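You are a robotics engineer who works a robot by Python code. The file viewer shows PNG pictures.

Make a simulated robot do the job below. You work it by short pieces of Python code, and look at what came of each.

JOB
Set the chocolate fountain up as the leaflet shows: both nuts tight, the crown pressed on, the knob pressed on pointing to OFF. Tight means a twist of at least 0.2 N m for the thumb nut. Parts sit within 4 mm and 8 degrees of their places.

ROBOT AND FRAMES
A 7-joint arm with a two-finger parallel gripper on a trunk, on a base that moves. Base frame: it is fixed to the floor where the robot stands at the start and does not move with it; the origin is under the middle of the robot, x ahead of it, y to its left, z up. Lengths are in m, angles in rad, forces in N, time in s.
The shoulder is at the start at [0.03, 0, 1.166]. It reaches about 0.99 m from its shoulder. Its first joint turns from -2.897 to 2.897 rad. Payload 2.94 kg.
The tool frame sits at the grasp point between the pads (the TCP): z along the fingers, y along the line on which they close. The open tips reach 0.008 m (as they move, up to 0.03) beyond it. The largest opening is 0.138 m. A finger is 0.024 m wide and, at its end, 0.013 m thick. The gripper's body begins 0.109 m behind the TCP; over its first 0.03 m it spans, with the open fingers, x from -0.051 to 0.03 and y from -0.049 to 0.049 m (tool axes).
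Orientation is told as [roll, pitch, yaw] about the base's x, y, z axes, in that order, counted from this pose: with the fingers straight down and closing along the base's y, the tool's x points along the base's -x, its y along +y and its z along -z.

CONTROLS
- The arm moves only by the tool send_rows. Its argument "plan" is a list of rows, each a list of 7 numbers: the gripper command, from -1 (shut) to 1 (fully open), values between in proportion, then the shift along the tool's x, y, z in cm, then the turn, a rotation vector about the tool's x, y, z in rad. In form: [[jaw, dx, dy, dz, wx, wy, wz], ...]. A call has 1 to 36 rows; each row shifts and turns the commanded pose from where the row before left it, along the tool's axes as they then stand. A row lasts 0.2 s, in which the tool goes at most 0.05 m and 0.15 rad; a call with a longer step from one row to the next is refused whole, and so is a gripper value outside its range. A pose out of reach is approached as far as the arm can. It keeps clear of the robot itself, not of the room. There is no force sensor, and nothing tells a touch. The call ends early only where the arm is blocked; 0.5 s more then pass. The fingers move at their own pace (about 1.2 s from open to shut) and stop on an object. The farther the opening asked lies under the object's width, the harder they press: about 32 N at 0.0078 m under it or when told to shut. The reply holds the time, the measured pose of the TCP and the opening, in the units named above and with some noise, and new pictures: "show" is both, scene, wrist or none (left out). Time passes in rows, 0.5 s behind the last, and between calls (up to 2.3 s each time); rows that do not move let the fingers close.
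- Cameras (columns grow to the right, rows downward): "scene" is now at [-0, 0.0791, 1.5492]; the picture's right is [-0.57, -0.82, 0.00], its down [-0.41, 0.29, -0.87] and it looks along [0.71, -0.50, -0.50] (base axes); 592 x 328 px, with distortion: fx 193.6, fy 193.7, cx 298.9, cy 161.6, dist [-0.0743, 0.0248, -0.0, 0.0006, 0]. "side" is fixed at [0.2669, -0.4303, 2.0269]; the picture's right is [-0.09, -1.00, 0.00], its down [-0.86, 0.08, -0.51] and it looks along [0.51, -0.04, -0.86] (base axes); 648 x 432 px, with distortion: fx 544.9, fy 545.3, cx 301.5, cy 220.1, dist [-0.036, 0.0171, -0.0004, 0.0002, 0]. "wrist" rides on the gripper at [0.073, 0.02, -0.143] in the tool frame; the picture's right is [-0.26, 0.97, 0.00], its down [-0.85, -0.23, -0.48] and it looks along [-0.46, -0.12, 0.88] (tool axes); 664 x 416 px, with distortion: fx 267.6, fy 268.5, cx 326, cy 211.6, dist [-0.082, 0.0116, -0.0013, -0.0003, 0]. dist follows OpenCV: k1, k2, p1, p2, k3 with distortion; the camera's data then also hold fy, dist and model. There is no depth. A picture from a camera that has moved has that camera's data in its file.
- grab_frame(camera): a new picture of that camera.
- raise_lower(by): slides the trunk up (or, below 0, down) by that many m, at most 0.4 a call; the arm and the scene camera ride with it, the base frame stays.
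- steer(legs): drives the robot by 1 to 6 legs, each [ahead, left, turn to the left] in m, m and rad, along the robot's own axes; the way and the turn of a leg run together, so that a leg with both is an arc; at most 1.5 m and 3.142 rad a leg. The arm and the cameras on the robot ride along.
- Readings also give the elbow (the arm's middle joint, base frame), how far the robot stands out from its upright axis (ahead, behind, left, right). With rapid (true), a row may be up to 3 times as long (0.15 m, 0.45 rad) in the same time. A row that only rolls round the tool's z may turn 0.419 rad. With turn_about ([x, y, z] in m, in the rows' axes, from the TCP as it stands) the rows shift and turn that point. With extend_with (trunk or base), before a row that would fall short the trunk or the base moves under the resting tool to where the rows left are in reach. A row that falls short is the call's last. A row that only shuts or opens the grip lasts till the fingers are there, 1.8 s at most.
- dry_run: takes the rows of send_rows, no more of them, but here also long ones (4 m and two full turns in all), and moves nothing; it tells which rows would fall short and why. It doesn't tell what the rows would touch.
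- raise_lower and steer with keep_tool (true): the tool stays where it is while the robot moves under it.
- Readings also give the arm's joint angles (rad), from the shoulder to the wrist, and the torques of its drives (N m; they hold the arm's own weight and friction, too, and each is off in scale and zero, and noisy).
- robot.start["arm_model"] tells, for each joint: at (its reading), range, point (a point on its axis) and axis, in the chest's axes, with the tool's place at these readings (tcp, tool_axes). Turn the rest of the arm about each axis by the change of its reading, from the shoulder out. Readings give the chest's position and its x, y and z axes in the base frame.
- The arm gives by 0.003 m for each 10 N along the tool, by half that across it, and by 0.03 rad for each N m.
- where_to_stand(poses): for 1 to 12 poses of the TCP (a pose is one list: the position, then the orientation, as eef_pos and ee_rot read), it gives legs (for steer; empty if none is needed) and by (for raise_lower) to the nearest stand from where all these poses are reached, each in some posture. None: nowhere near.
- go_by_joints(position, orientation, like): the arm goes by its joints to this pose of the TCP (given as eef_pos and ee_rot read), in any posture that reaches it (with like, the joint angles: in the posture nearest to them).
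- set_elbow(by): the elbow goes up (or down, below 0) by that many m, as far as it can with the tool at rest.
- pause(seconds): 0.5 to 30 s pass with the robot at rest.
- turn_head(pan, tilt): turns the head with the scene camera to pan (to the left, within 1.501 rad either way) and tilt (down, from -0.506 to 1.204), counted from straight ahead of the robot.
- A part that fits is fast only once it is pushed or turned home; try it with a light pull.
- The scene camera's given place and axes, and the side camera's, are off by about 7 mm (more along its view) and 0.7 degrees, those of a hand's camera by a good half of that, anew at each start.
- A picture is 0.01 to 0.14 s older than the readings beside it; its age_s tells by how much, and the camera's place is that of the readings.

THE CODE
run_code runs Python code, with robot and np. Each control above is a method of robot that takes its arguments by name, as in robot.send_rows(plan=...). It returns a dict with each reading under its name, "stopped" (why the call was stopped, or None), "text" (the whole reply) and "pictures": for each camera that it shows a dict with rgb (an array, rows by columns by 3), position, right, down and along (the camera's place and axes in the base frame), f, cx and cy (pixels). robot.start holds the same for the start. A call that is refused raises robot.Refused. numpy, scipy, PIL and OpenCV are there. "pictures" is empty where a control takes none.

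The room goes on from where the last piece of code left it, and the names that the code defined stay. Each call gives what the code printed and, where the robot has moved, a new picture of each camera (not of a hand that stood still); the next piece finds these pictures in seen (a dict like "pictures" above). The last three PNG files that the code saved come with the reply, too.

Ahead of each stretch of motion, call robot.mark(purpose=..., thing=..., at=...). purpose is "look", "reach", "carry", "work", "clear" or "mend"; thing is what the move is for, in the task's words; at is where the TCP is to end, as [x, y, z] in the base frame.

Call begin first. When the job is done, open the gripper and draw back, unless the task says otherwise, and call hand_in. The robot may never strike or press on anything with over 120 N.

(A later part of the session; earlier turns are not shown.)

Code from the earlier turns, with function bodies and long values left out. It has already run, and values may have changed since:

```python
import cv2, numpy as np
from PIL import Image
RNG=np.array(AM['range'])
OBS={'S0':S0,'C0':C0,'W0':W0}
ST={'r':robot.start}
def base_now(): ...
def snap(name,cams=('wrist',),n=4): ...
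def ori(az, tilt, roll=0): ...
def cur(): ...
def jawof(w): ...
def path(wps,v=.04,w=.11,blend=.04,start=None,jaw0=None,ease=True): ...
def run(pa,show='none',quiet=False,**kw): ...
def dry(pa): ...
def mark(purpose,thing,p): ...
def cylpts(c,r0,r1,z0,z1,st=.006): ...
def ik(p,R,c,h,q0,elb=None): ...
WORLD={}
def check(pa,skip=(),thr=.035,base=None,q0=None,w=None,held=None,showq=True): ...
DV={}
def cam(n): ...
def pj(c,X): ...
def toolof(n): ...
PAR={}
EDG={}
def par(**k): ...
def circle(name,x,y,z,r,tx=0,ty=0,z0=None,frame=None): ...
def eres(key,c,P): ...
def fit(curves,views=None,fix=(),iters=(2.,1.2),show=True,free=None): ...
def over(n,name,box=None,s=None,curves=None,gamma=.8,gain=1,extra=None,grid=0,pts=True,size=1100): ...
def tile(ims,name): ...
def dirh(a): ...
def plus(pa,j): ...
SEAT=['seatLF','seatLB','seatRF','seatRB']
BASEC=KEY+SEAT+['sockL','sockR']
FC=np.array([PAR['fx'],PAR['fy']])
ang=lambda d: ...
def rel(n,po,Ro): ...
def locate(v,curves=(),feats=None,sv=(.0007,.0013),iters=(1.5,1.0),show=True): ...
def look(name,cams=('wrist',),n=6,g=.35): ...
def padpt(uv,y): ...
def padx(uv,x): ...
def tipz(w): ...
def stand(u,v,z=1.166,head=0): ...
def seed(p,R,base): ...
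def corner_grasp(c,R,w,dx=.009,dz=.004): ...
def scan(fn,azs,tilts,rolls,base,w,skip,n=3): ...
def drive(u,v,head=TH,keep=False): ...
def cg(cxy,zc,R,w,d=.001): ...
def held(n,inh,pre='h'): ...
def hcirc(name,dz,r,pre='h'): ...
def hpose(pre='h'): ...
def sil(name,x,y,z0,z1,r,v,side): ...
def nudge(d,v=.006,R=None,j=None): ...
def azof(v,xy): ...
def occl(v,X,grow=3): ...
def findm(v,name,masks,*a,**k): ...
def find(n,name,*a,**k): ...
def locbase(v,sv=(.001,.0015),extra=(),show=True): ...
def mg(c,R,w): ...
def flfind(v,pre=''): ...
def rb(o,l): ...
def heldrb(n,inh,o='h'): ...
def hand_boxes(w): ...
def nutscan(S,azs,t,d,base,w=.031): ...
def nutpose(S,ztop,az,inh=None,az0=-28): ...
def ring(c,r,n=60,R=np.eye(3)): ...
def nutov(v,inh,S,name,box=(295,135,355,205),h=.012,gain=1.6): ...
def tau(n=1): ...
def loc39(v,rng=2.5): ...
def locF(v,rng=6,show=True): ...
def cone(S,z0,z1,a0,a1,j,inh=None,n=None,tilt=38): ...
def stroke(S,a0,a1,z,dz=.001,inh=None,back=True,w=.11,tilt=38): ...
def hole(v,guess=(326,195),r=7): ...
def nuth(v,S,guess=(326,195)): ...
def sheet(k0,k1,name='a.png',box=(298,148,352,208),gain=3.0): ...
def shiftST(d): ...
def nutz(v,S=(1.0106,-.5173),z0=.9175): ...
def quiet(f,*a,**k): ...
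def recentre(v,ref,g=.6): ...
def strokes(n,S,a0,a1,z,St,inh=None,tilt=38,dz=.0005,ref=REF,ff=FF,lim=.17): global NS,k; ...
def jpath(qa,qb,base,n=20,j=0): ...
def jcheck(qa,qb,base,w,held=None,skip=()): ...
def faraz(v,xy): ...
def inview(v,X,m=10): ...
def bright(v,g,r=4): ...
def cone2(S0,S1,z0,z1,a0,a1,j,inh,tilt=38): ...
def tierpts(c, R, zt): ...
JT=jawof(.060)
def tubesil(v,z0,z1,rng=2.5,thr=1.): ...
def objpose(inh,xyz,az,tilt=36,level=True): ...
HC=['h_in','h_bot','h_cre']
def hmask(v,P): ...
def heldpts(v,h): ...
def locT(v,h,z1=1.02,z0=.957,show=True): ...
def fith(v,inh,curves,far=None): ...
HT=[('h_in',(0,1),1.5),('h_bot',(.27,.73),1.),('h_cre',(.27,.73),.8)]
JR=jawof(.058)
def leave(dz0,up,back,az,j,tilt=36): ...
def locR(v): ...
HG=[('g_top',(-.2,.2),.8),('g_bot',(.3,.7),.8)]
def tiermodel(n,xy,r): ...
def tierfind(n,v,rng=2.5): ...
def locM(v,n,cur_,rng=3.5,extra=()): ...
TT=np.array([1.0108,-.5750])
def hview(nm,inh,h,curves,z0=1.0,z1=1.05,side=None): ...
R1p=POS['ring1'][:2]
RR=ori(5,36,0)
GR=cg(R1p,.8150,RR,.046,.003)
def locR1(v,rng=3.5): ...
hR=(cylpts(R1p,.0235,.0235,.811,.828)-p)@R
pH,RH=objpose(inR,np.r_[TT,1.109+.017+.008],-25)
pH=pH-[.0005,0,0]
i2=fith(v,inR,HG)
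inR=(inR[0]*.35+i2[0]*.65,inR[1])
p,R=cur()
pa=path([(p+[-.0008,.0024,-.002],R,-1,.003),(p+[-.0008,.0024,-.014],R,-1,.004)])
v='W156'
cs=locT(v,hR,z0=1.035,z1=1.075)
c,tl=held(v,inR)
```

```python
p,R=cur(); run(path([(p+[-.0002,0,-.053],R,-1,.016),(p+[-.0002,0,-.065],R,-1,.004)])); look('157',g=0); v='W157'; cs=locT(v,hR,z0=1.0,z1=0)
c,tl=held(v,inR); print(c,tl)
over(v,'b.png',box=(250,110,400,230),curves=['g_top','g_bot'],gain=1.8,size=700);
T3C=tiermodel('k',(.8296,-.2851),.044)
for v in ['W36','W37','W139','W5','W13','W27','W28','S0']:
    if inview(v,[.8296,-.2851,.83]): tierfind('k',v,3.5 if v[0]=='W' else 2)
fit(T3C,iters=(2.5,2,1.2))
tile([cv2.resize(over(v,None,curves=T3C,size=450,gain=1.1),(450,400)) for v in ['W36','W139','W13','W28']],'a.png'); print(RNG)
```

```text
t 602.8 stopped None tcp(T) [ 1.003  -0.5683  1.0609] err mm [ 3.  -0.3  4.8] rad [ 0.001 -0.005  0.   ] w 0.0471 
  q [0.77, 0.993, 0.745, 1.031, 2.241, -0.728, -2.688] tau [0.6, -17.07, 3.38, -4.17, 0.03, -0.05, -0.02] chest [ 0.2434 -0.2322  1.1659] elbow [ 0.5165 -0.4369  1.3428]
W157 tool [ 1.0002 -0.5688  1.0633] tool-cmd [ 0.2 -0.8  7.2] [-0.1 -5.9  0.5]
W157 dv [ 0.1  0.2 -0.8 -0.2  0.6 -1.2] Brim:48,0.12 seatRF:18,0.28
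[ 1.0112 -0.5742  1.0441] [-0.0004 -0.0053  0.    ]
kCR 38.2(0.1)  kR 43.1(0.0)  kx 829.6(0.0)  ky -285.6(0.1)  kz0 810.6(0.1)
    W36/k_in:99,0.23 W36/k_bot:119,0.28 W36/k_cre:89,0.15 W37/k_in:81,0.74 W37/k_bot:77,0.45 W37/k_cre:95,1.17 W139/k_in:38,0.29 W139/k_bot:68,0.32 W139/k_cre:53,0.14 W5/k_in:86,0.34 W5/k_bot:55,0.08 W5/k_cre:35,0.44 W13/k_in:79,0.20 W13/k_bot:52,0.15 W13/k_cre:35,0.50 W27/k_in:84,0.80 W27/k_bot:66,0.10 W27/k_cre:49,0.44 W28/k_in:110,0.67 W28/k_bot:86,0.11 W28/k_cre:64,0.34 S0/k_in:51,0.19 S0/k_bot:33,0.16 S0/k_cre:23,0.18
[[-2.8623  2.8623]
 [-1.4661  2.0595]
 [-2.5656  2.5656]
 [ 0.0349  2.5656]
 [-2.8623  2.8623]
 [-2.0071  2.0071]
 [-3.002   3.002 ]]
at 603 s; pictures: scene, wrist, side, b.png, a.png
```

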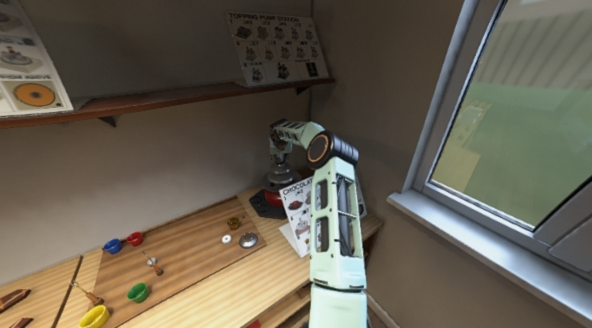

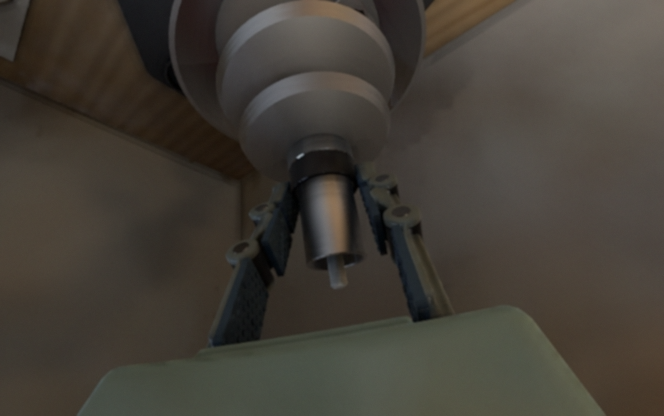

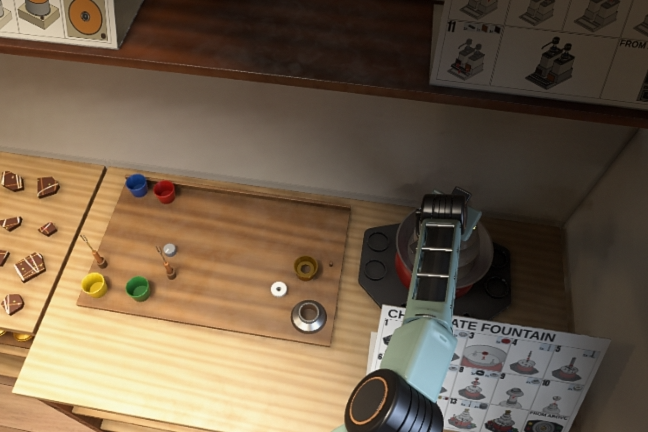

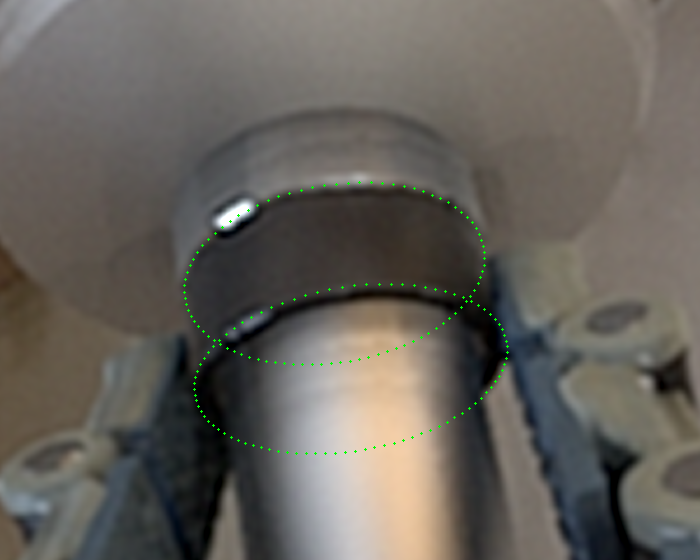

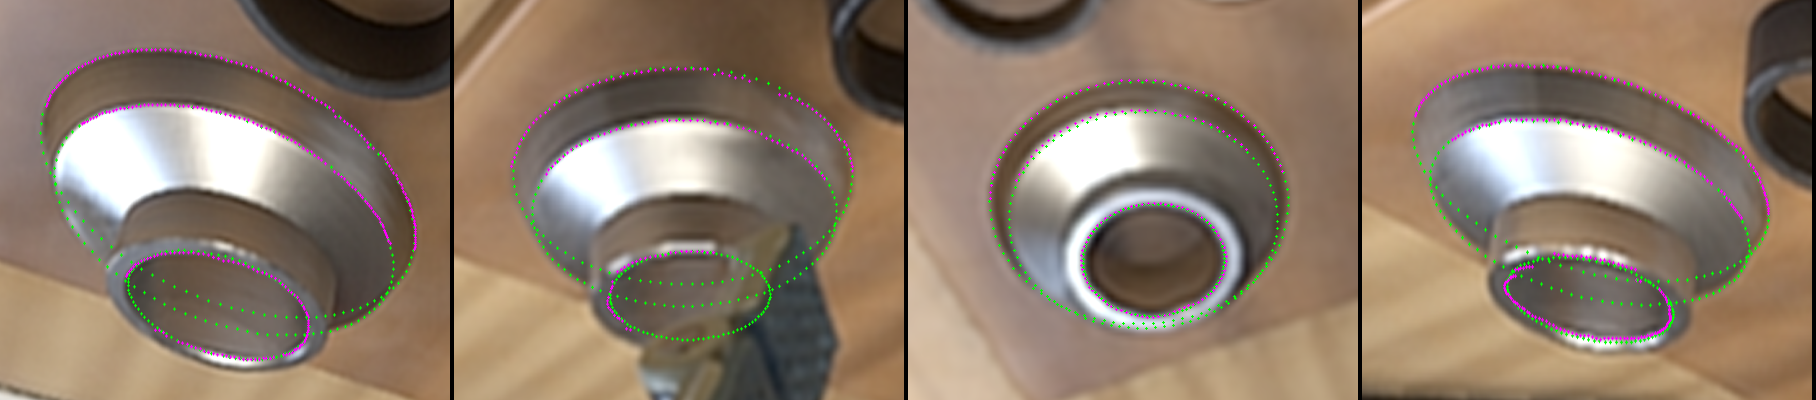

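```python
WORLD['R2']=cylpts(TT,.0235,.0235,1.026,1.043)
T3=np.array([PAR['kx'],PAR['ky']]); WORLD['t3']=tierpts(T3,.0431,.840)
def qtrace(pa,q0=None,base=None,every=3):
    c,h=base or base_now(); q=np.array(ST['r']['joint angles']) if q0 is None else q0; Q=[q]
    for p_,R_,j in pa: q,e,P=ik(p_,R_,c,h,q); Q.append(q)
    Q=np.array(Q); print('   max step',np.abs(np.diff(Q,axis=0)).max(0).round(2),'end',q.round(2)); return q
a_,w_=leave(.004,.03,.05,-25,JT)
pa1=a_+path(w_,start=a_[-1][:2],jaw0=JT); q1=check(pa1[1:],thr=.02)
for az in (-30,-20,-8,5):
    RT3=ori(az,36,0); GT3=cg(T3,.8305,RT3,.047,.001); preT=GT3+[0,0,.045]-.008*dirh(az); print('az',az)
    pa2=path([((.90,-.42,1.08),ori((az-25)/2,36,0),JT),(preT+[.005,-.01,.06],RT3,JT),(preT,RT3,JT,.02),(GT3,RT3,JT,.01)],start=pa1[-1][:2],jaw0=JT); q=qtrace(pa2,q1)
    check(pa2,q0=q1,thr=.05,skip=('t3','tray','table'))
    pH=np.array([1.002,-.571,1.17]); RH=ori(-24,36,0)
    pa3=path([(GT3+[0,0,.03],RT3,-1,.015),(GT3+[.03,-.02,.16],RT3,-1),((.95,-.44,1.17),ori(-22,36,0),-1),(pH,RH,-1)],start=(GT3,RT3)); qtrace(pa3,q)
```

```text
rows 6 ik err 0.0000 reach 0.651 q [ 0.86  0.82  0.75  1.3   2.25 -0.66 -2.59] {'R2': (5, 'tip', 0), 'T2': (8, 'tip', 0), 'tube': (9, 'tip', 0)}
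az -30
   max step [0.11 0.08 0.07 0.12 0.15 0.04 0.23] end [ 0.22  0.79  0.35  2.07  1.08 -0.6  -0.69]
rows 18 ik err 0.0002 reach 0.598 q [ 0.22  0.79  0.35  2.07  1.08 -0.6  -0.69] {'tube': (30, 'tip', 0), 'white': (35, 'tip', 17), 'R2': (37, 'tip', 0), 'crown': (46, 'tip', 17), 'leaflet': (50, 'link', 5), 'auger': (50, 'tip', 0)}
   max step [0.1  0.09 0.07 0.16 0.21 0.07 0.23] end [ 0.71  0.93  0.73  0.79  2.43 -0.96 -2.89]
az -20
   max step [0.13 0.08 0.11 0.12 0.24 0.07 0.3 ] end [ 0.37  0.8   0.44  2.12  0.86 -0.57 -0.73]
rows 18 ik err 0.0002 reach 0.598 q [ 0.37  0.8   0.44  2.12  0.86 -0.57 -0.73] {'tube': (30, 'tip', 0), 'white': (36, 'tip', 17), 'R2': (37, 'tip', 0), 'leaflet': (47, 'k2', 5), 'auger': (50, 'tip', 0)}
   max step [0.11 0.09 0.1  0.16 0.34 0.09 0.35] end [ 0.7   0.92  0.72  0.79  2.45 -0.95 -2.9 ]
az -8
   max step [0.25 0.07 0.26 0.12 0.47 0.12 0.44] end [ 0.6   0.85  0.61  2.15  0.69 -0.54 -0.92]
rows 18 ik err 0.0002 reach 0.598 q [ 0.6   0.85  0.61  2.15  0.69 -0.54 -0.92] {'tube': (30, 'tip', 0), 'R2': (36, 'tip', 0), 'white': (37, 'tip', 17), 'leaflet': (46, 'k2', 5), 'auger': (49, 'tip', 0)}
   max step [0.28 0.11 0.31 0.16 0.64 0.14 0.58] end [ 0.72  0.93  0.76  0.79  2.4  -0.96 -2.88]
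az 5
   max step [0.37 0.06 0.41 0.12 0.16 0.2  0.14] end [-0.05  0.76 -0.25  2.13  2.49  0.45 -2.62]
rows 18 ik err 0.0002 reach 0.598 q [-0.05  0.76 -0.25  2.13  2.49  0.45 -2.62] {'tube': (29, 'tip', 0), 'R2': (36, 'tip', 0), 'white': (39, 'tip', 17), 'leaflet': (41, 'link', 6), 'auger': (49, 'tip', 0)}
   max step [0.52 0.08 0.62 0.16 0.24 0.29 0.18] end [ 0.76  0.98  0.93  0.79  2.24 -1.01 -2.83]
at 603 s; pictures: none, as the robot has not moved
```

```python
RT3=ori(-30,36,0); GT3=cg(T3,.8305,RT3,.047,.001); preT=GT3+[0,0,.045]-.008*dirh(-30)
pa2=path([((.905,-.42,1.085),ori(-27,36,0),JT),(preT+[.005,-.01,.06],RT3,JT),(preT,RT3,JT,.02)],start=pa1[-1][:2],jaw0=JT); print(dry(pa1+pa2))
mark('clear','black ring',pa1[-1][0]); run(pa1,quiet=True); snap('158',('wrist',),6)
mark('reach','small tier',preT); run(pa2); look('159',g=0); v='W159'
find(v,'wtop',3.0,pol=-1,thr=8); locM(v,'k',T3C,extra=['wtop'])
over(v,'a.png',box=(220,50,460,230),curves=T3C+['wtop'],gain=1.1,size=900);
```

```text
every row is in reach
t 608.3 stopped None tcp(T) [ 0.8159 -0.2777  0.9076] err mm [ 0.8 -0.5  1. ] rad [ 0.001 -0.007  0.007] w 0.0609 
  q [0.209, 0.656, 0.346, 2.126, 1.204, -0.543, -0.784] tau [0.78, -14.8, 2.0, -4.78, -0.48, -0.75, 0.01] chest [ 0.2436 -0.2328  1.1654] elbow [ 0.5162 -0.2724  1.4343]
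W159 tool [ 0.8155 -0.2775  0.9073] tool-cmd [ 0.4 -0.3  0.8] [ 1.6 -6.9  5.7]
W159 dv [-0.4 -0.2  0.1 -0.5  0.2  0.3] k_in:102,0.26 k_bot:79,0.10 k_cre:67,0.11 wtop:86,0.14
tool-cmd [-0.  -0.4  0.9]
corner mid [ 0.8216 -0.2812  0.877 ] part 0.8295863418759151 -0.2855501931050438 0.8396941664557641
at 608 s; pictures: scene, wrist, side, a.png
```

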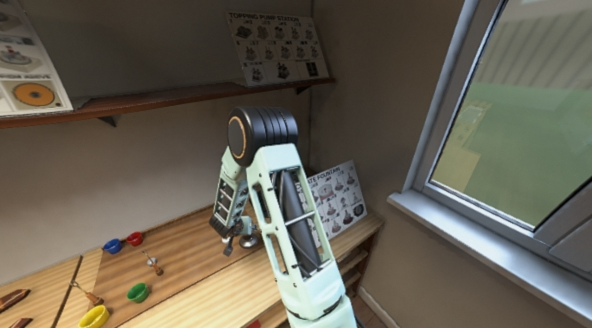

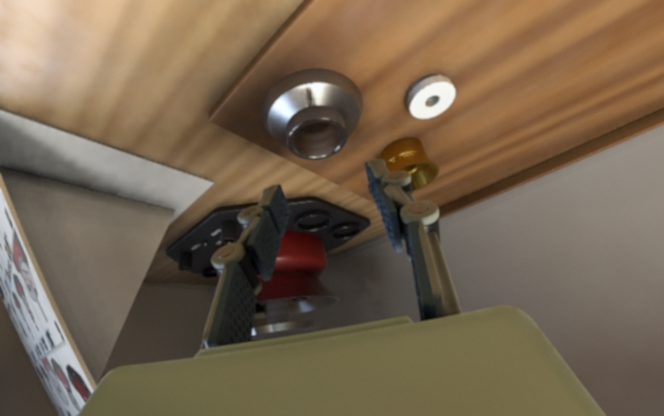

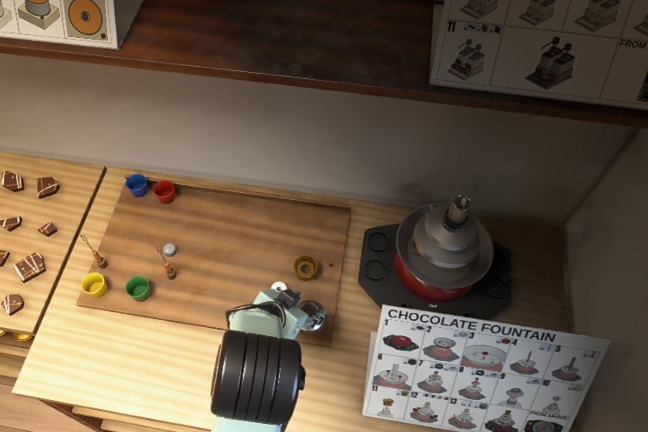

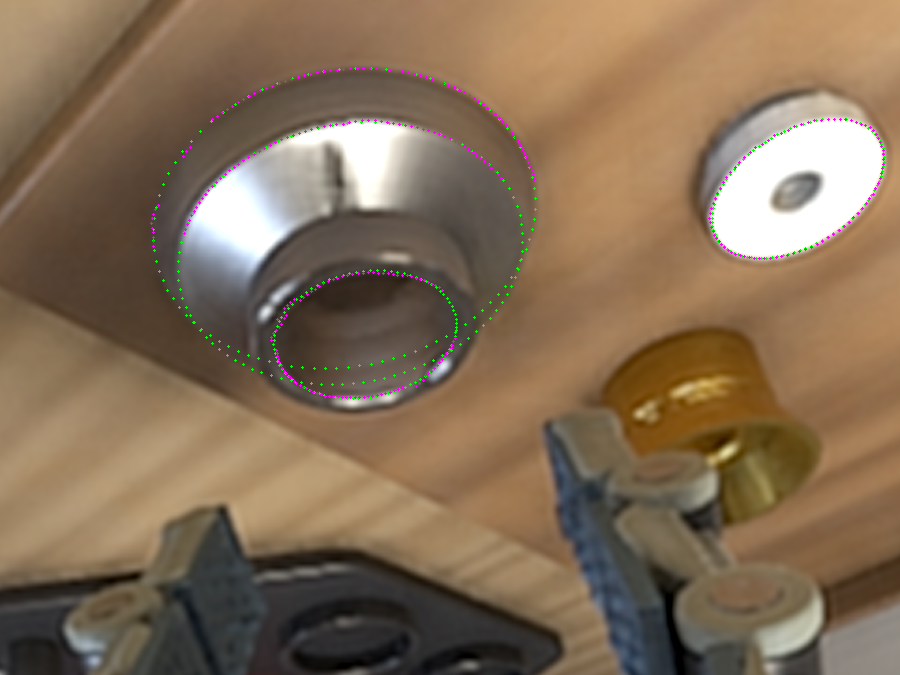

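```python
shiftST([.0,-.0002,.0005]); GT3=cg(T3,.8302,RT3,.047,.0005)
pa=path([(GT3+[0,0,.015]-.002*dirh(-30),RT3,JT,.02),(GT3,RT3,JT,.007)],jaw0=JT)
mark('reach','small tier',GT3); run(plus(plus(pa,JT),-1)); look('160',g=0); v='W160'
find(v,'wtop',3.0,pol=-1,thr=8); cs=locM(v,'k',T3C,extra=['wtop'])
inT=rel(v,np.array([PAR['kx'],PAR['ky'],PAR['kz0']+.0291]),np.eye(3)); print(inT[0]*1e3)
p,R=toolof(v); hT=(tierpts(T3,.0431,.840)-p)@R; WORLD.pop('t3',None)
hcirc('h_in',0,.0195); hcirc('h_bot',-.0291,PAR['kR']); hcirc('h_cre',-.0197,PAR['kCR'])
over(v,'a.png',box=(240,90,480,230),curves=T3C+['wtop'],extra=[cs],gain=1.1,size=900);
pH,RH=objpose(inT,np.r_[TT,1.109+.029+.009],-22); pH=pH-[.0005,0,.001]
p,R=cur()
pa=path([(p+[0,0,.03],R,-1,.015),(p+[.04,-.02,.16],R,-1),((.95,-.43,1.175),ori(-24,36,0),-1),(pH+[-.008,.03,.008],RH,-1),(pH,RH,-1,.015),(pH-[0,0,.016],RH,-1,.008)],v=.04)
check(pa,w=.047,held=hT,thr=.05); print(dry(pa))
```

```text
t 610.8 stopped None tcp(T) [ 0.8235 -0.283   0.8608] err mm [ 1.1 -1.6 -0.5] rad [-0.001 -0.006  0.003] w 0.0476 
  q [0.23, 0.796, 0.354, 2.075, 1.063, -0.6, -0.681] tau [0.5, -16.4, 2.37, -4.26, -0.31, -0.8, -0.1] chest [ 0.2437 -0.2327  1.1661] elbow [ 0.5488 -0.2873  1.3965]
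W160 tool [ 0.824  -0.2832  0.8624] tool-cmd [ 1.6 -1.8  1.1] [-2.3 -4.2  1.9]
W160 dv [-0.6  1.5 -0.9 -0.2  0.4 -0. ] k_in:98,0.25 k_bot:101,0.06 k_cre:76,0.10 wtop:94,0.14
tool-cmd [ 0.9 -0.3  0.2]
corner mid [ 0.8302 -0.2856  0.8305] part 0.8295863418759151 -0.2855501931050438 0.8396941664557641
[ 7.0074 -0.2459 21.8885]
rows 20 ik err 0.0002 reach 0.679 q [ 0.73  0.94  0.74  0.84  2.43 -0.9  -2.92] {'tray': (4, 'held', 0), 'auger': (14, 'held', 14), 'table': (15, 'held', 0), 'tube': (21, 'held', 19), 'white': (35, 'held', 1), 'crown': (41, 'held', 2)}
every row is in reach
at 611 s; pictures: scene, wrist, side, a.png
```

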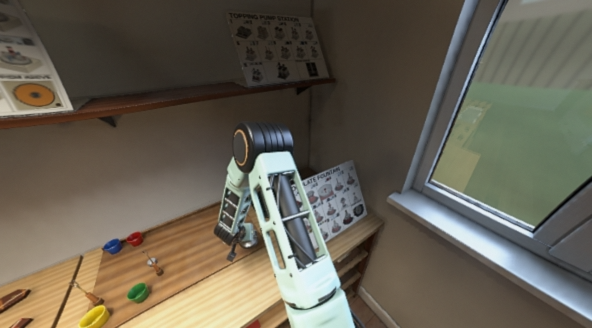

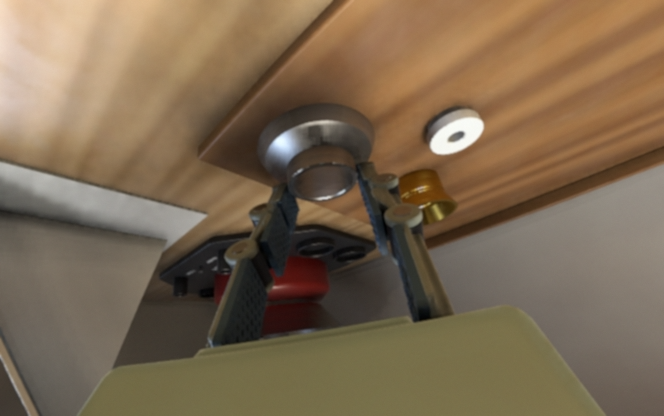

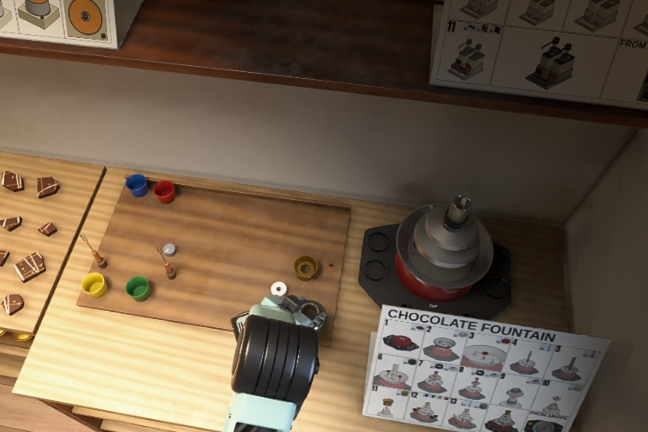

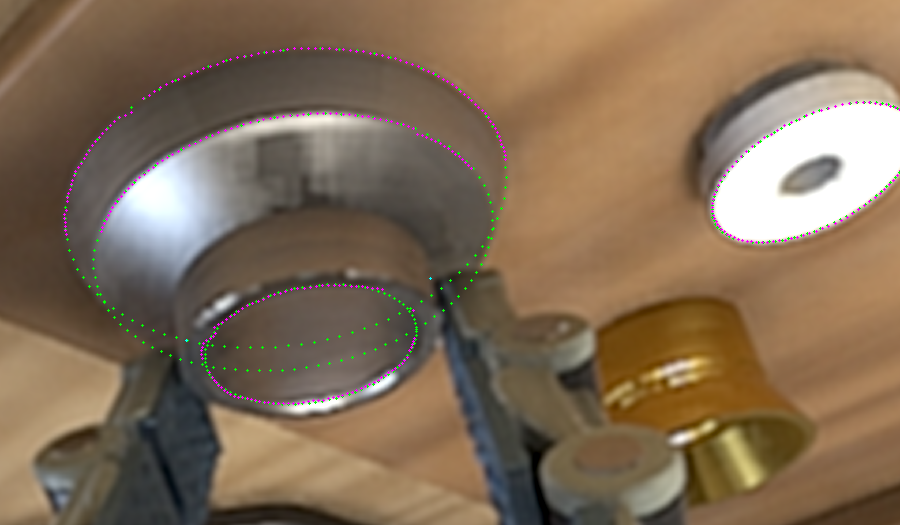

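```python
mark('carry','small tier',pa[-1][0]); run(pa)
i2,cs=hview('161',inT,hT,HT,z0=1.048,z1=1.07,side=None)
over('W161','a.png',box=(170,0,450,220),curves=HC+['Brim','seatRF']+cs,gain=1.4);
```

```text
t 615.1 stopped None tcp(T) [ 1.0047 -0.5724  1.1518] err mm [ 1.1 -0.4  0. ] rad [ 0.001  0.    -0.001] w 0.0476 
  q [0.763, 0.965, 0.846, 0.834, 2.327, -0.932, -2.885] tau [0.77, -23.14, 4.87, -7.51, -0.32, 1.24, -0.05] chest [ 0.2447 -0.2333  1.1666] elbow [ 0.5121 -0.4286  1.3543]
W161 tool [ 1.0035 -0.5715  1.1536] tool-cmd [-0.1  0.5  1.8] [ 0.3 -0.5 -1.7]
W161 dv [-0.7  2.   3.7 -0.5 -0.1  0.2] Brim:45,0.21 seatRF:35,0.37
hx 1009.7(0.1)  hy -572.8(0.1)  hz 1135.4(0.1)  htx 1.1(3.0)  hty 0.3(3.1)
    W161/h_in:96,0.35 W161/h_bot:117,0.18 W161/h_cre:115,0.19
  tool-cmd [-0.8  2.5  5.5] in-hand [ 6.9 -0.4 22.1]
at 615 s; pictures: scene, wrist, side, a.png
```

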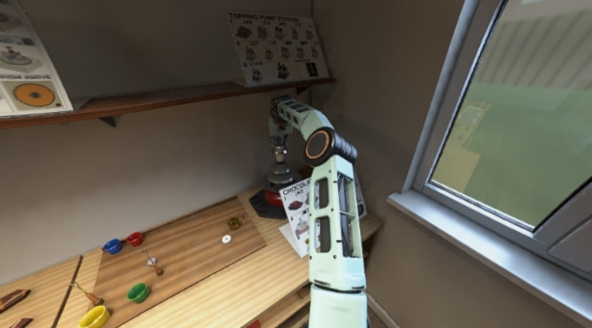

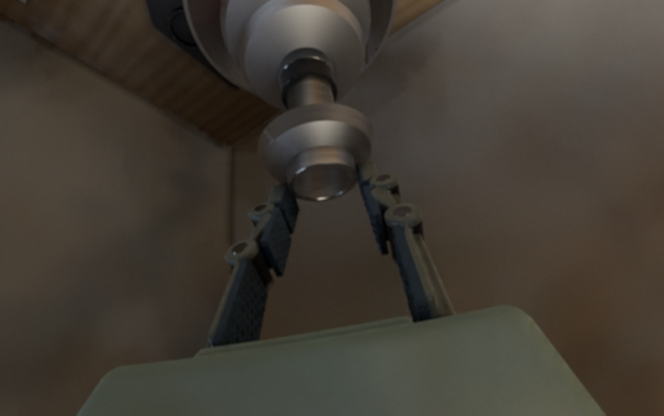

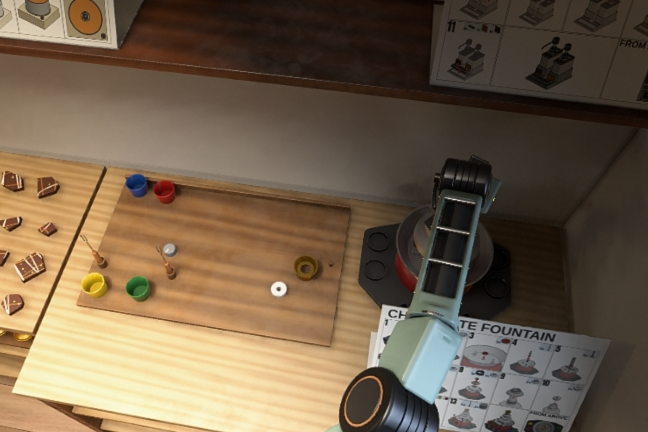

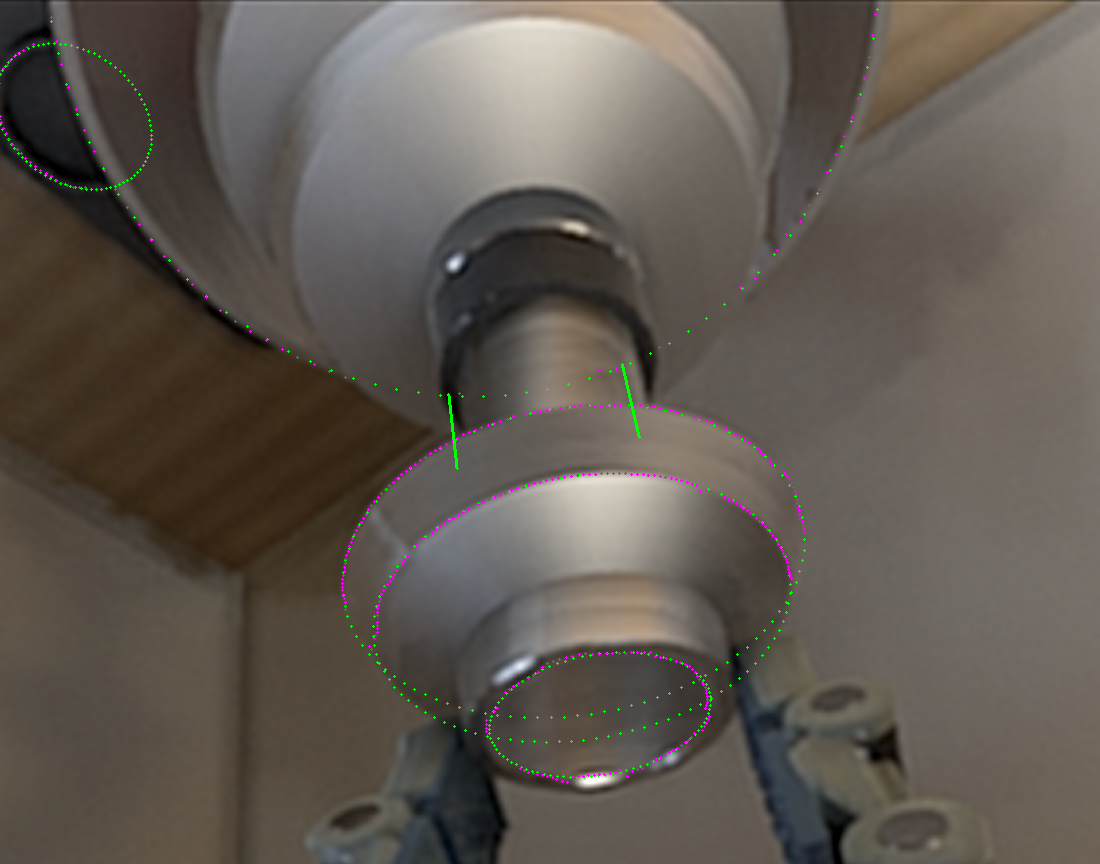

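```python
par(P1x=(1.011,.001),P1y=(-.575,.001),P1z=(.9576,.001),P2x=(1.011,.001),P2y=(-.575,.001),P2z=(1.0056,.001),P3x=(1.011,.001),P3y=(-.575,.001),P3z=(1.043,.001))
circle('P1cre','P1x','P1y','P1z',.0704); circle('P2cre','P2x','P2y','P2z',PAR['mCR']); circle('P2bot','P2x','P2y',['P2z',-.0094],PAR['mR']); circle('P1bot','P1x','P1y',['P1z',-.0094],.0753)
circle('P3in','P3x','P3y','P3z',.0193)
def findP(v,ms,rng=2.,which=('P1cre','P2cre')):
    a=faraz(v,TT)
    if 'P1cre' in which: findm(v,'P1cre',ms+[occl(v,WORLD['T2'])],rng,arc=(a+.2,a+.8),pol=-1,thr=1.)
    if 'P2cre' in which: findm(v,'P2cre',ms,rng,arc=(a+.22,a+.78),pol=-1,thr=1.)
for v in ['W155','W156','W157']: findP(v,[occl(v,heldpts(v,hR))])
fit(['P1cre','P2cre'],views=['W155','W156','W157'])
def locT2(v,h,z0=0,z1=0,show=True,which=('P1cre','P2cre')):
    best=None
    for x0 in [np.zeros(6),np.array([0,-.0015,0,0,0,0]),np.array([0,.0015,0,0,0,0]),np.array([-.0015,0,0,0,0,0]),np.array([.0015,0,0,0,0,0])]:
        DV[v]=x0
        for k_ in [k_ for k_ in EDG if k_[0]==v]: del EDG[k_]
        for it in range(2):
            ms=[occl(v,heldpts(v,h))] if h is not None else [np.zeros((416,664),np.uint8)]
            st=[occl(v,WORLD[n_]) for n_ in ('T1','T2')]
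            findm(v,'Brim',ms+st,2.5 if it==0 else 1.2,pol=0,thr=1.5)
            mb=ms+[occl(v,np.vstack([WORLD['bowl'],cylpts(FC,.098,.098,.812,.85)]))]
            for k_ in SEAT: findm(v,k_,mb,1.5,pol=1,thr=.12,mode='ridge',wt=.5)
            findP(v,ms,2.5 if it==0 else 1.2,which)
            cs=tubesil(v,z0,z1,thr=.7) if z1>z0 else []
            for c_ in cs:
                if (v,c_) in EDG: findm(v,c_,ms,2 if it==0 else 1.2,thr=.7)
            al=['Brim']+BASEC+cs+list(which); locate(v,al,sv=(.0015,.0025),iters=(1.2,),show=False)
        sc=sum(np.sum(np.exp(-(eres(k_,cam(v),PAR)/.35)**2)) for k_ in EDG if k_[0]==v and len(EDG[k_]['d']))
        if best is None or sc>best[0]: best=(sc,DV[v].copy(),{k_:EDG[k_] for k_ in EDG if k_[0]==v})
    for k_ in [k_ for k_ in EDG if k_[0]==v]: del EDG[k_]
    DV[v]=best[1]; EDG.update(best[2]); cs=tubesil(v,z0,z1,thr=.7) if z1>z0 else []; EDG.update(best[2]); locate(v,al,sv=(.0015,.0025),iters=(),show=show); return cs
v='W161'; locT2(v,hT); i2=fith(v,inT,HT); print(i2[0]*1e3); cs=tubesil(v,1.048,1.07)
over('W161','a.png',box=(170,0,450,220),curves=HC+['Brim','seatRF','P1cre','P2cre','P3in']+cs,gain=1.4);
```

```text
P1x 1009.7(0.1)  P1y -572.8(0.1)  P1z 959.7(0.3)  P2x 1010.6(0.1)  P2y -573.6(0.1)  P2z 1008.1(0.3)
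    W155/P1cre:33,0.21 W155/P2cre:74,0.24 W156/P1cre:41,0.29 W156/P2cre:68,0.22 W157/P1cre:66,0.31 W157/P2cre:21,0.56
W161 dv [ 0.3 -1.5 -1.3  0.8 -0.6 -0.6] Brim:34,0.23 seatRF:37,0.44 P1cre:26,0.10 P2cre:78,0.16
hx 1010.6(0.1)  hy -576.2(0.1)  hz 1130.4(0.1)  htx 2.4(3.0)  hty -0.1(3.1)
    W161/h_in:96,0.35 W161/h_bot:117,0.17 W161/h_cre:115,0.18
[ 6.8837 -0.3965 22.1042]
at 615 s; pictures: a.png
```

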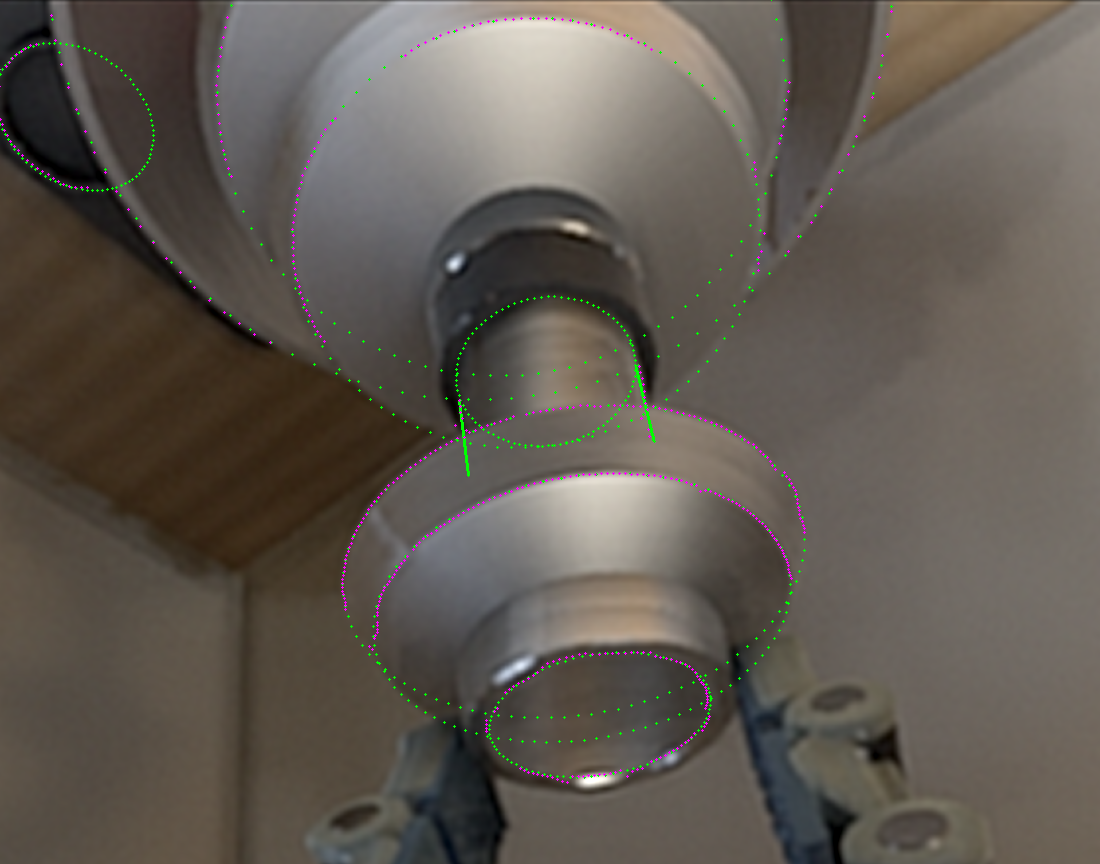

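```python
inT=i2; p,R=cur()
run(path([(p+[.0005,.0012,-.002],R,-1,.003),(p+[.0005,.0012,-.015],R,-1,.004)])); look('162',g=0); v='W162'; locT2(v,hT); i2=fith(v,inT,HT); print(i2[0]*1e3)
```

```text
t 616.6 stopped None tcp(T) [ 1.0044 -0.5719  1.1374] err mm [ 0.3 -1.   0.6] rad [-0.001 -0.003  0.001] w 0.0476 
  q [0.773, 0.969, 0.84, 0.876, 2.314, -0.894, -2.862] tau [0.84, -22.75, 5.25, -7.92, -0.12, 0.84, -0.14] chest [ 0.2447 -0.2334  1.1666] elbow [ 0.513  -0.4321  1.3494]
W162 tool [ 1.0055 -0.5708  1.1383] tool-cmd [1.4 0.1 1.5] [-1.7 -1.  -0.5]
W162 dv [-0.9 -1.1 -1.   2.3 -0.1 -1.4] Brim:35,0.21 seatRF:35,0.45 P1cre:33,0.17 P2cre:76,0.16
hx 1011.3(0.1)  hy -575.0(0.1)  hz 1115.3(0.1)  htx 3.8(3.0)  hty 9.4(3.0)
    W162/h_in:89,0.24 W162/h_bot:120,0.21 W162/h_cre:108,0.17
[ 6.9373 -0.3551 21.9668]
at 617 s; pictures: scene, wrist, side
```

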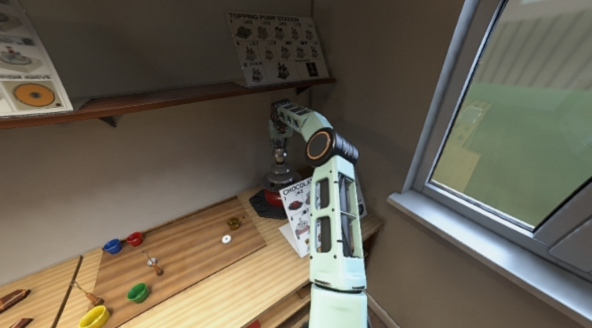

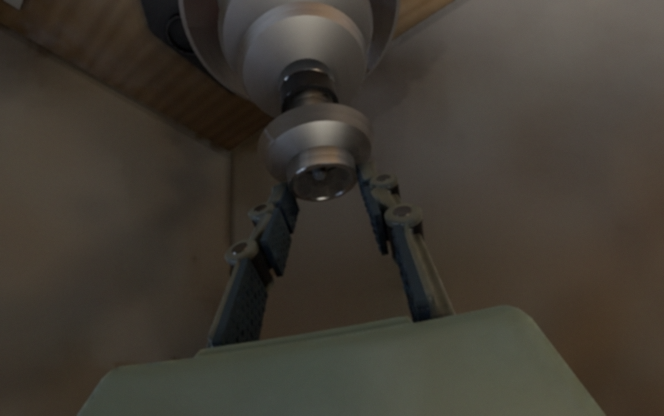

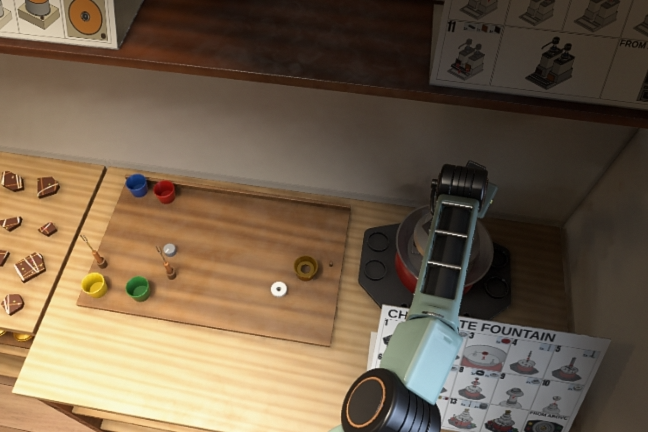

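```python
p,R=cur(); run(path([(p+[0,0,-.034],R,-1,.012),(p+[0,0,-.0455],R,-1,.004)])); look('163',g=0,n=10); v='W163'; locT2(v,hT,which=('P1cre',)); i2=fith(v,inT,HT[1:]); print(i2[0]*1e3)
over(v,'a.png',box=(280,150,380,260),curves=['ttop','a2top'],gain=2,grid=5,size=900);
ims=[]
Wc=np.array([PAR['wx'],PAR['wy']])
for v in ['W15','W16','W28','W37','W153','W154','W160','W140']:
    c=cam(v); X=np.r_[Wc,.82]; uv=np.ravel(pj(c,X[None])); d=X-c['position']; print(v,uv.round(),'el %.0f d %.2f'%(np.degrees(np.arcsin(-d[2]/np.linalg.norm(d))),np.linalg.norm(d)))
    h=int(8.5/np.linalg.norm(d)); b=(int(uv[0])-h,int(uv[1])-h,int(uv[0])+h,int(uv[1])+h)
    ims.append(cv2.resize(over(v,None,box=b,s=400/(2*h),curves=[],extra=[ring(np.r_[Wc,.8115],.0165,30),ring(np.r_[Wc,.8257],.0187,30)],gamma=1.),(400,400)))
Image.fromarray(np.vstack([np.hstack(ims[i:i+4]) for i in range(0,len(ims),4)])).save('b.png')
```

```text
t 618.4 stopped None tcp(T) [ 1.005  -0.5703  1.0967] err mm [0.9 0.6 5.4] rad [-0.001 -0.004 -0.   ] w 0.0476 
  q [0.792, 0.995, 0.819, 0.96, 2.276, -0.799, -2.81] tau [0.2, -18.5, 4.44, -5.52, -0.02, 0.16, -0.15] chest [ 0.2442 -0.2331  1.1667] elbow [ 0.5097 -0.4411  1.3425]
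W163 tool [ 1.0037 -0.5709  1.0941] tool-cmd [-0.4 -0.1  2.8] [ 1.6 -2.4 -1.9]
W163 dv [ 0.1 -0.7  1.  -0.9 -1.6 -0.5] Brim:38,0.14 seatRF:32,0.38 P1cre:44,0.19
hx 1011.0(0.4)  hy -574.9(0.2)  hz 1073.3(0.6)  htx 2.0(5.4)  hty 8.1(8.2)
    W163/h_bot:110,0.16 W163/h_cre:110,0.19
[ 6.9349 -0.3105 22.3546]
W15 [ 41. 232.] el 23 d 0.42
W16 [  8. 268.] el 17 d 0.40
W28 [189. 157.] el 31 d 0.31
W37 [232. 148.] el 39 d 0.16
W153 [117. 228.] el 23 d 0.38
W154 [102. 263.] el 17 d 0.35
W160 [453. 131.] el 34 d 0.21
W140 [359. 206.] el 26 d 0.24
at 618 s; pictures: scene, wrist, side, a.png, b.png
```

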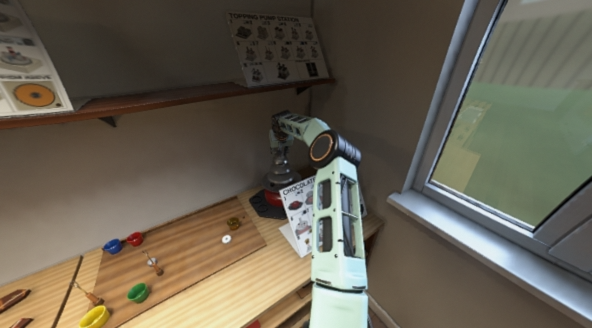

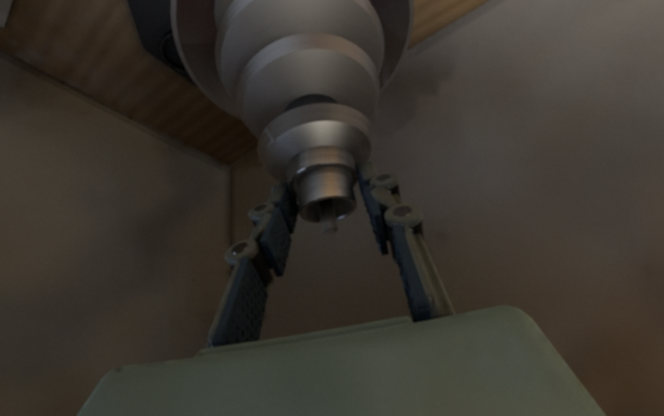

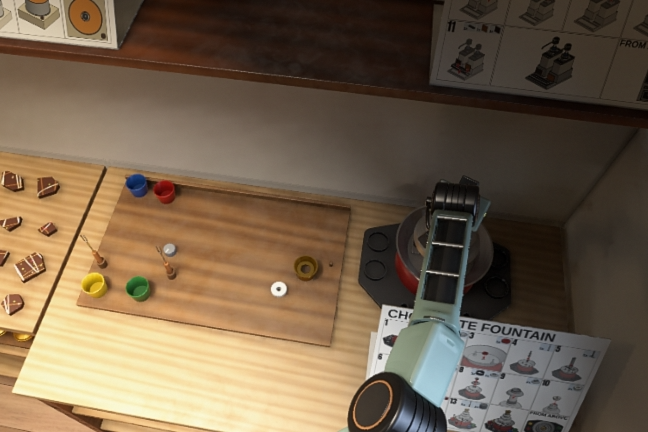

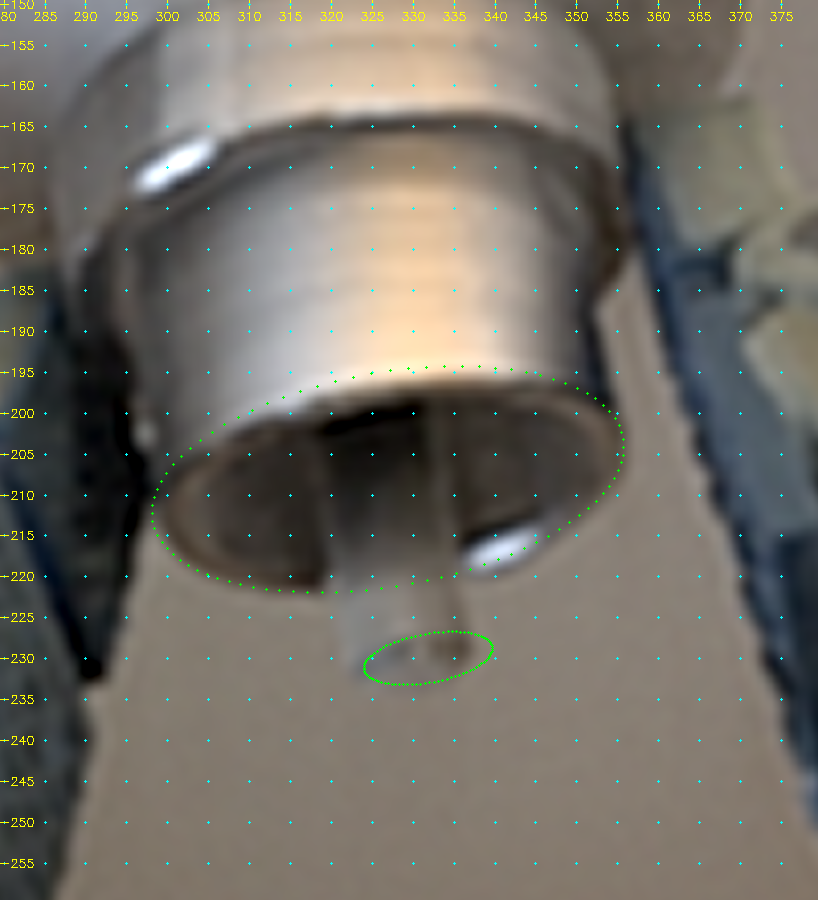

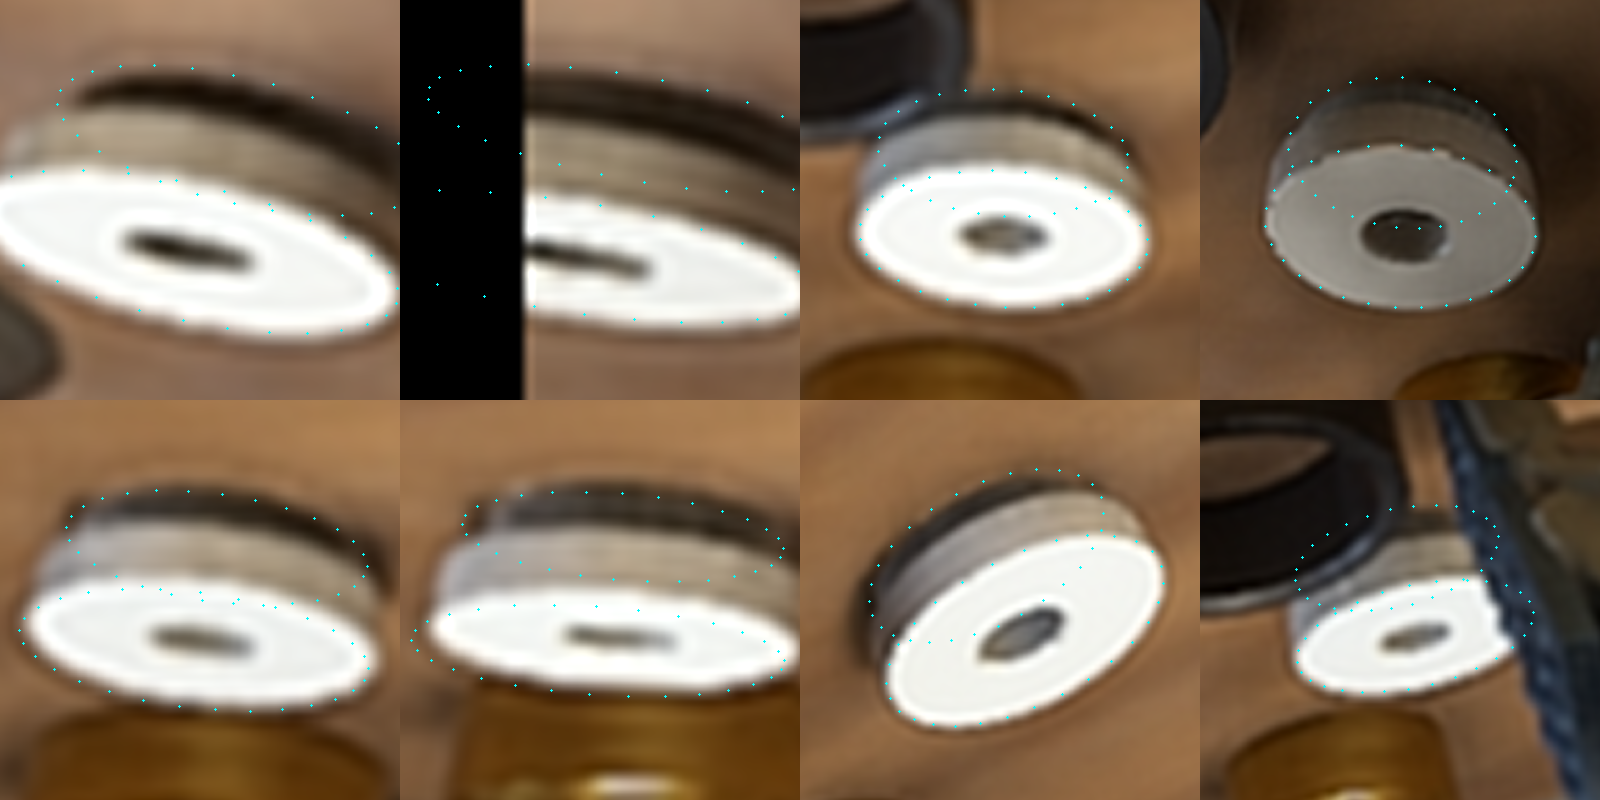

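```python
WORLD['T3']=tierpts(TT,.0431,1.0733); JW=jawof(.049)
RW=ori(-30,36,0); GW=cg(Wc,.8192,RW,.037,.0005); preW=GW+[0,0,.045]-.008*dirh(-30)
a_,w_=leave(.003,.025,.05,-22,JT)
pa1=a_+path(w_,start=a_[-1][:2],jaw0=JT); q1=check(pa1[1:],thr=.02)
pa2=path([((.92,-.40,1.10),ori(-27,36,0),JW),(preW+[.0,-.02,.06],RW,JW),(preW,RW,JW,.02)],start=pa1[-1][:2],jaw0=JT); check(pa2,q0=q1,thr=.05); qtrace(pa2,q1); print(dry(pa1+pa2))
mark('clear','small tier',pa1[-1][0]); run(pa1,quiet=True); snap('164',('wrist',),8)
mark('reach','white bush',preW); run(pa2); look('165',g=0); v='W165'
def locW(v,rng=3.):
    find(v,'wtop',rng,pol=-1,thr=8); a=faraz(v,(PAR['crx'],PAR['cry']))
    locate(v,['wtop'],sv=(.0009,.0015)); p,R=toolof(v); print((p-cur()[0])*1e3)
    w=OBS[v]['width']; cs=np.array([p+R@[.012,s*w/2,tipz(w)] for s in(1,-1)]); print('corner mid',cs.mean(0),Wc); return cs
locW(v); over(v,'a.png',box=(260,90,420,240),curves=['wtop','crrim'],gain=1.,size=900);
```

```text
rows 6 ik err 0.0000 reach 0.660 q [ 0.9   0.82  0.84  1.24  2.29 -0.72 -2.72] {'T3': (5, 'tip', 0), 'tube': (9, 'tip', 0)}
rows 15 ik err 0.0000 reach 0.610 q [ 0.05  0.8   0.38  1.88  1.48 -0.65 -0.97] {'tube': (23, 'tip', 0), 'T3': (31, 'tip', 0), 'auger': (38, 'tip', 0), 'white': (39, 'tip', 14), 'crown': (49, 'tip', 14)}
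   max step [0.1  0.07 0.06 0.11 0.1  0.04 0.17] end [ 0.05  0.8   0.38  1.88  1.48 -0.65 -0.97]
every row is in reach
t 623.8 stopped None tcp(T) [ 0.8705 -0.197   0.8957] err mm [ 1.5 -1.2  0.4] rad [-0.003 -0.005  0.002] w 0.0488 
  q [0.037, 0.794, 0.367, 1.88, 1.477, -0.639, -0.965] tau [0.43, -17.96, 2.54, -5.57, -0.53, -0.53, -0.09] chest [ 0.2442 -0.2326  1.1665] elbow [ 0.5507 -0.2315  1.3971]
W165 tool [ 0.8695 -0.1965  0.8958] tool-cmd [ 0.5 -0.7  0.5] [-2.6 -4.4  0.2]
W165 dv [-0.   0.6 -0.2  0.2  0.1  0.2] wtop:77,0.13
[ 0.4557 -0.0548  0.2249]
corner mid [ 0.8763 -0.1998  0.8646] [ 0.8831 -0.204 ]
at 624 s; pictures: scene, wrist, side, a.png
```

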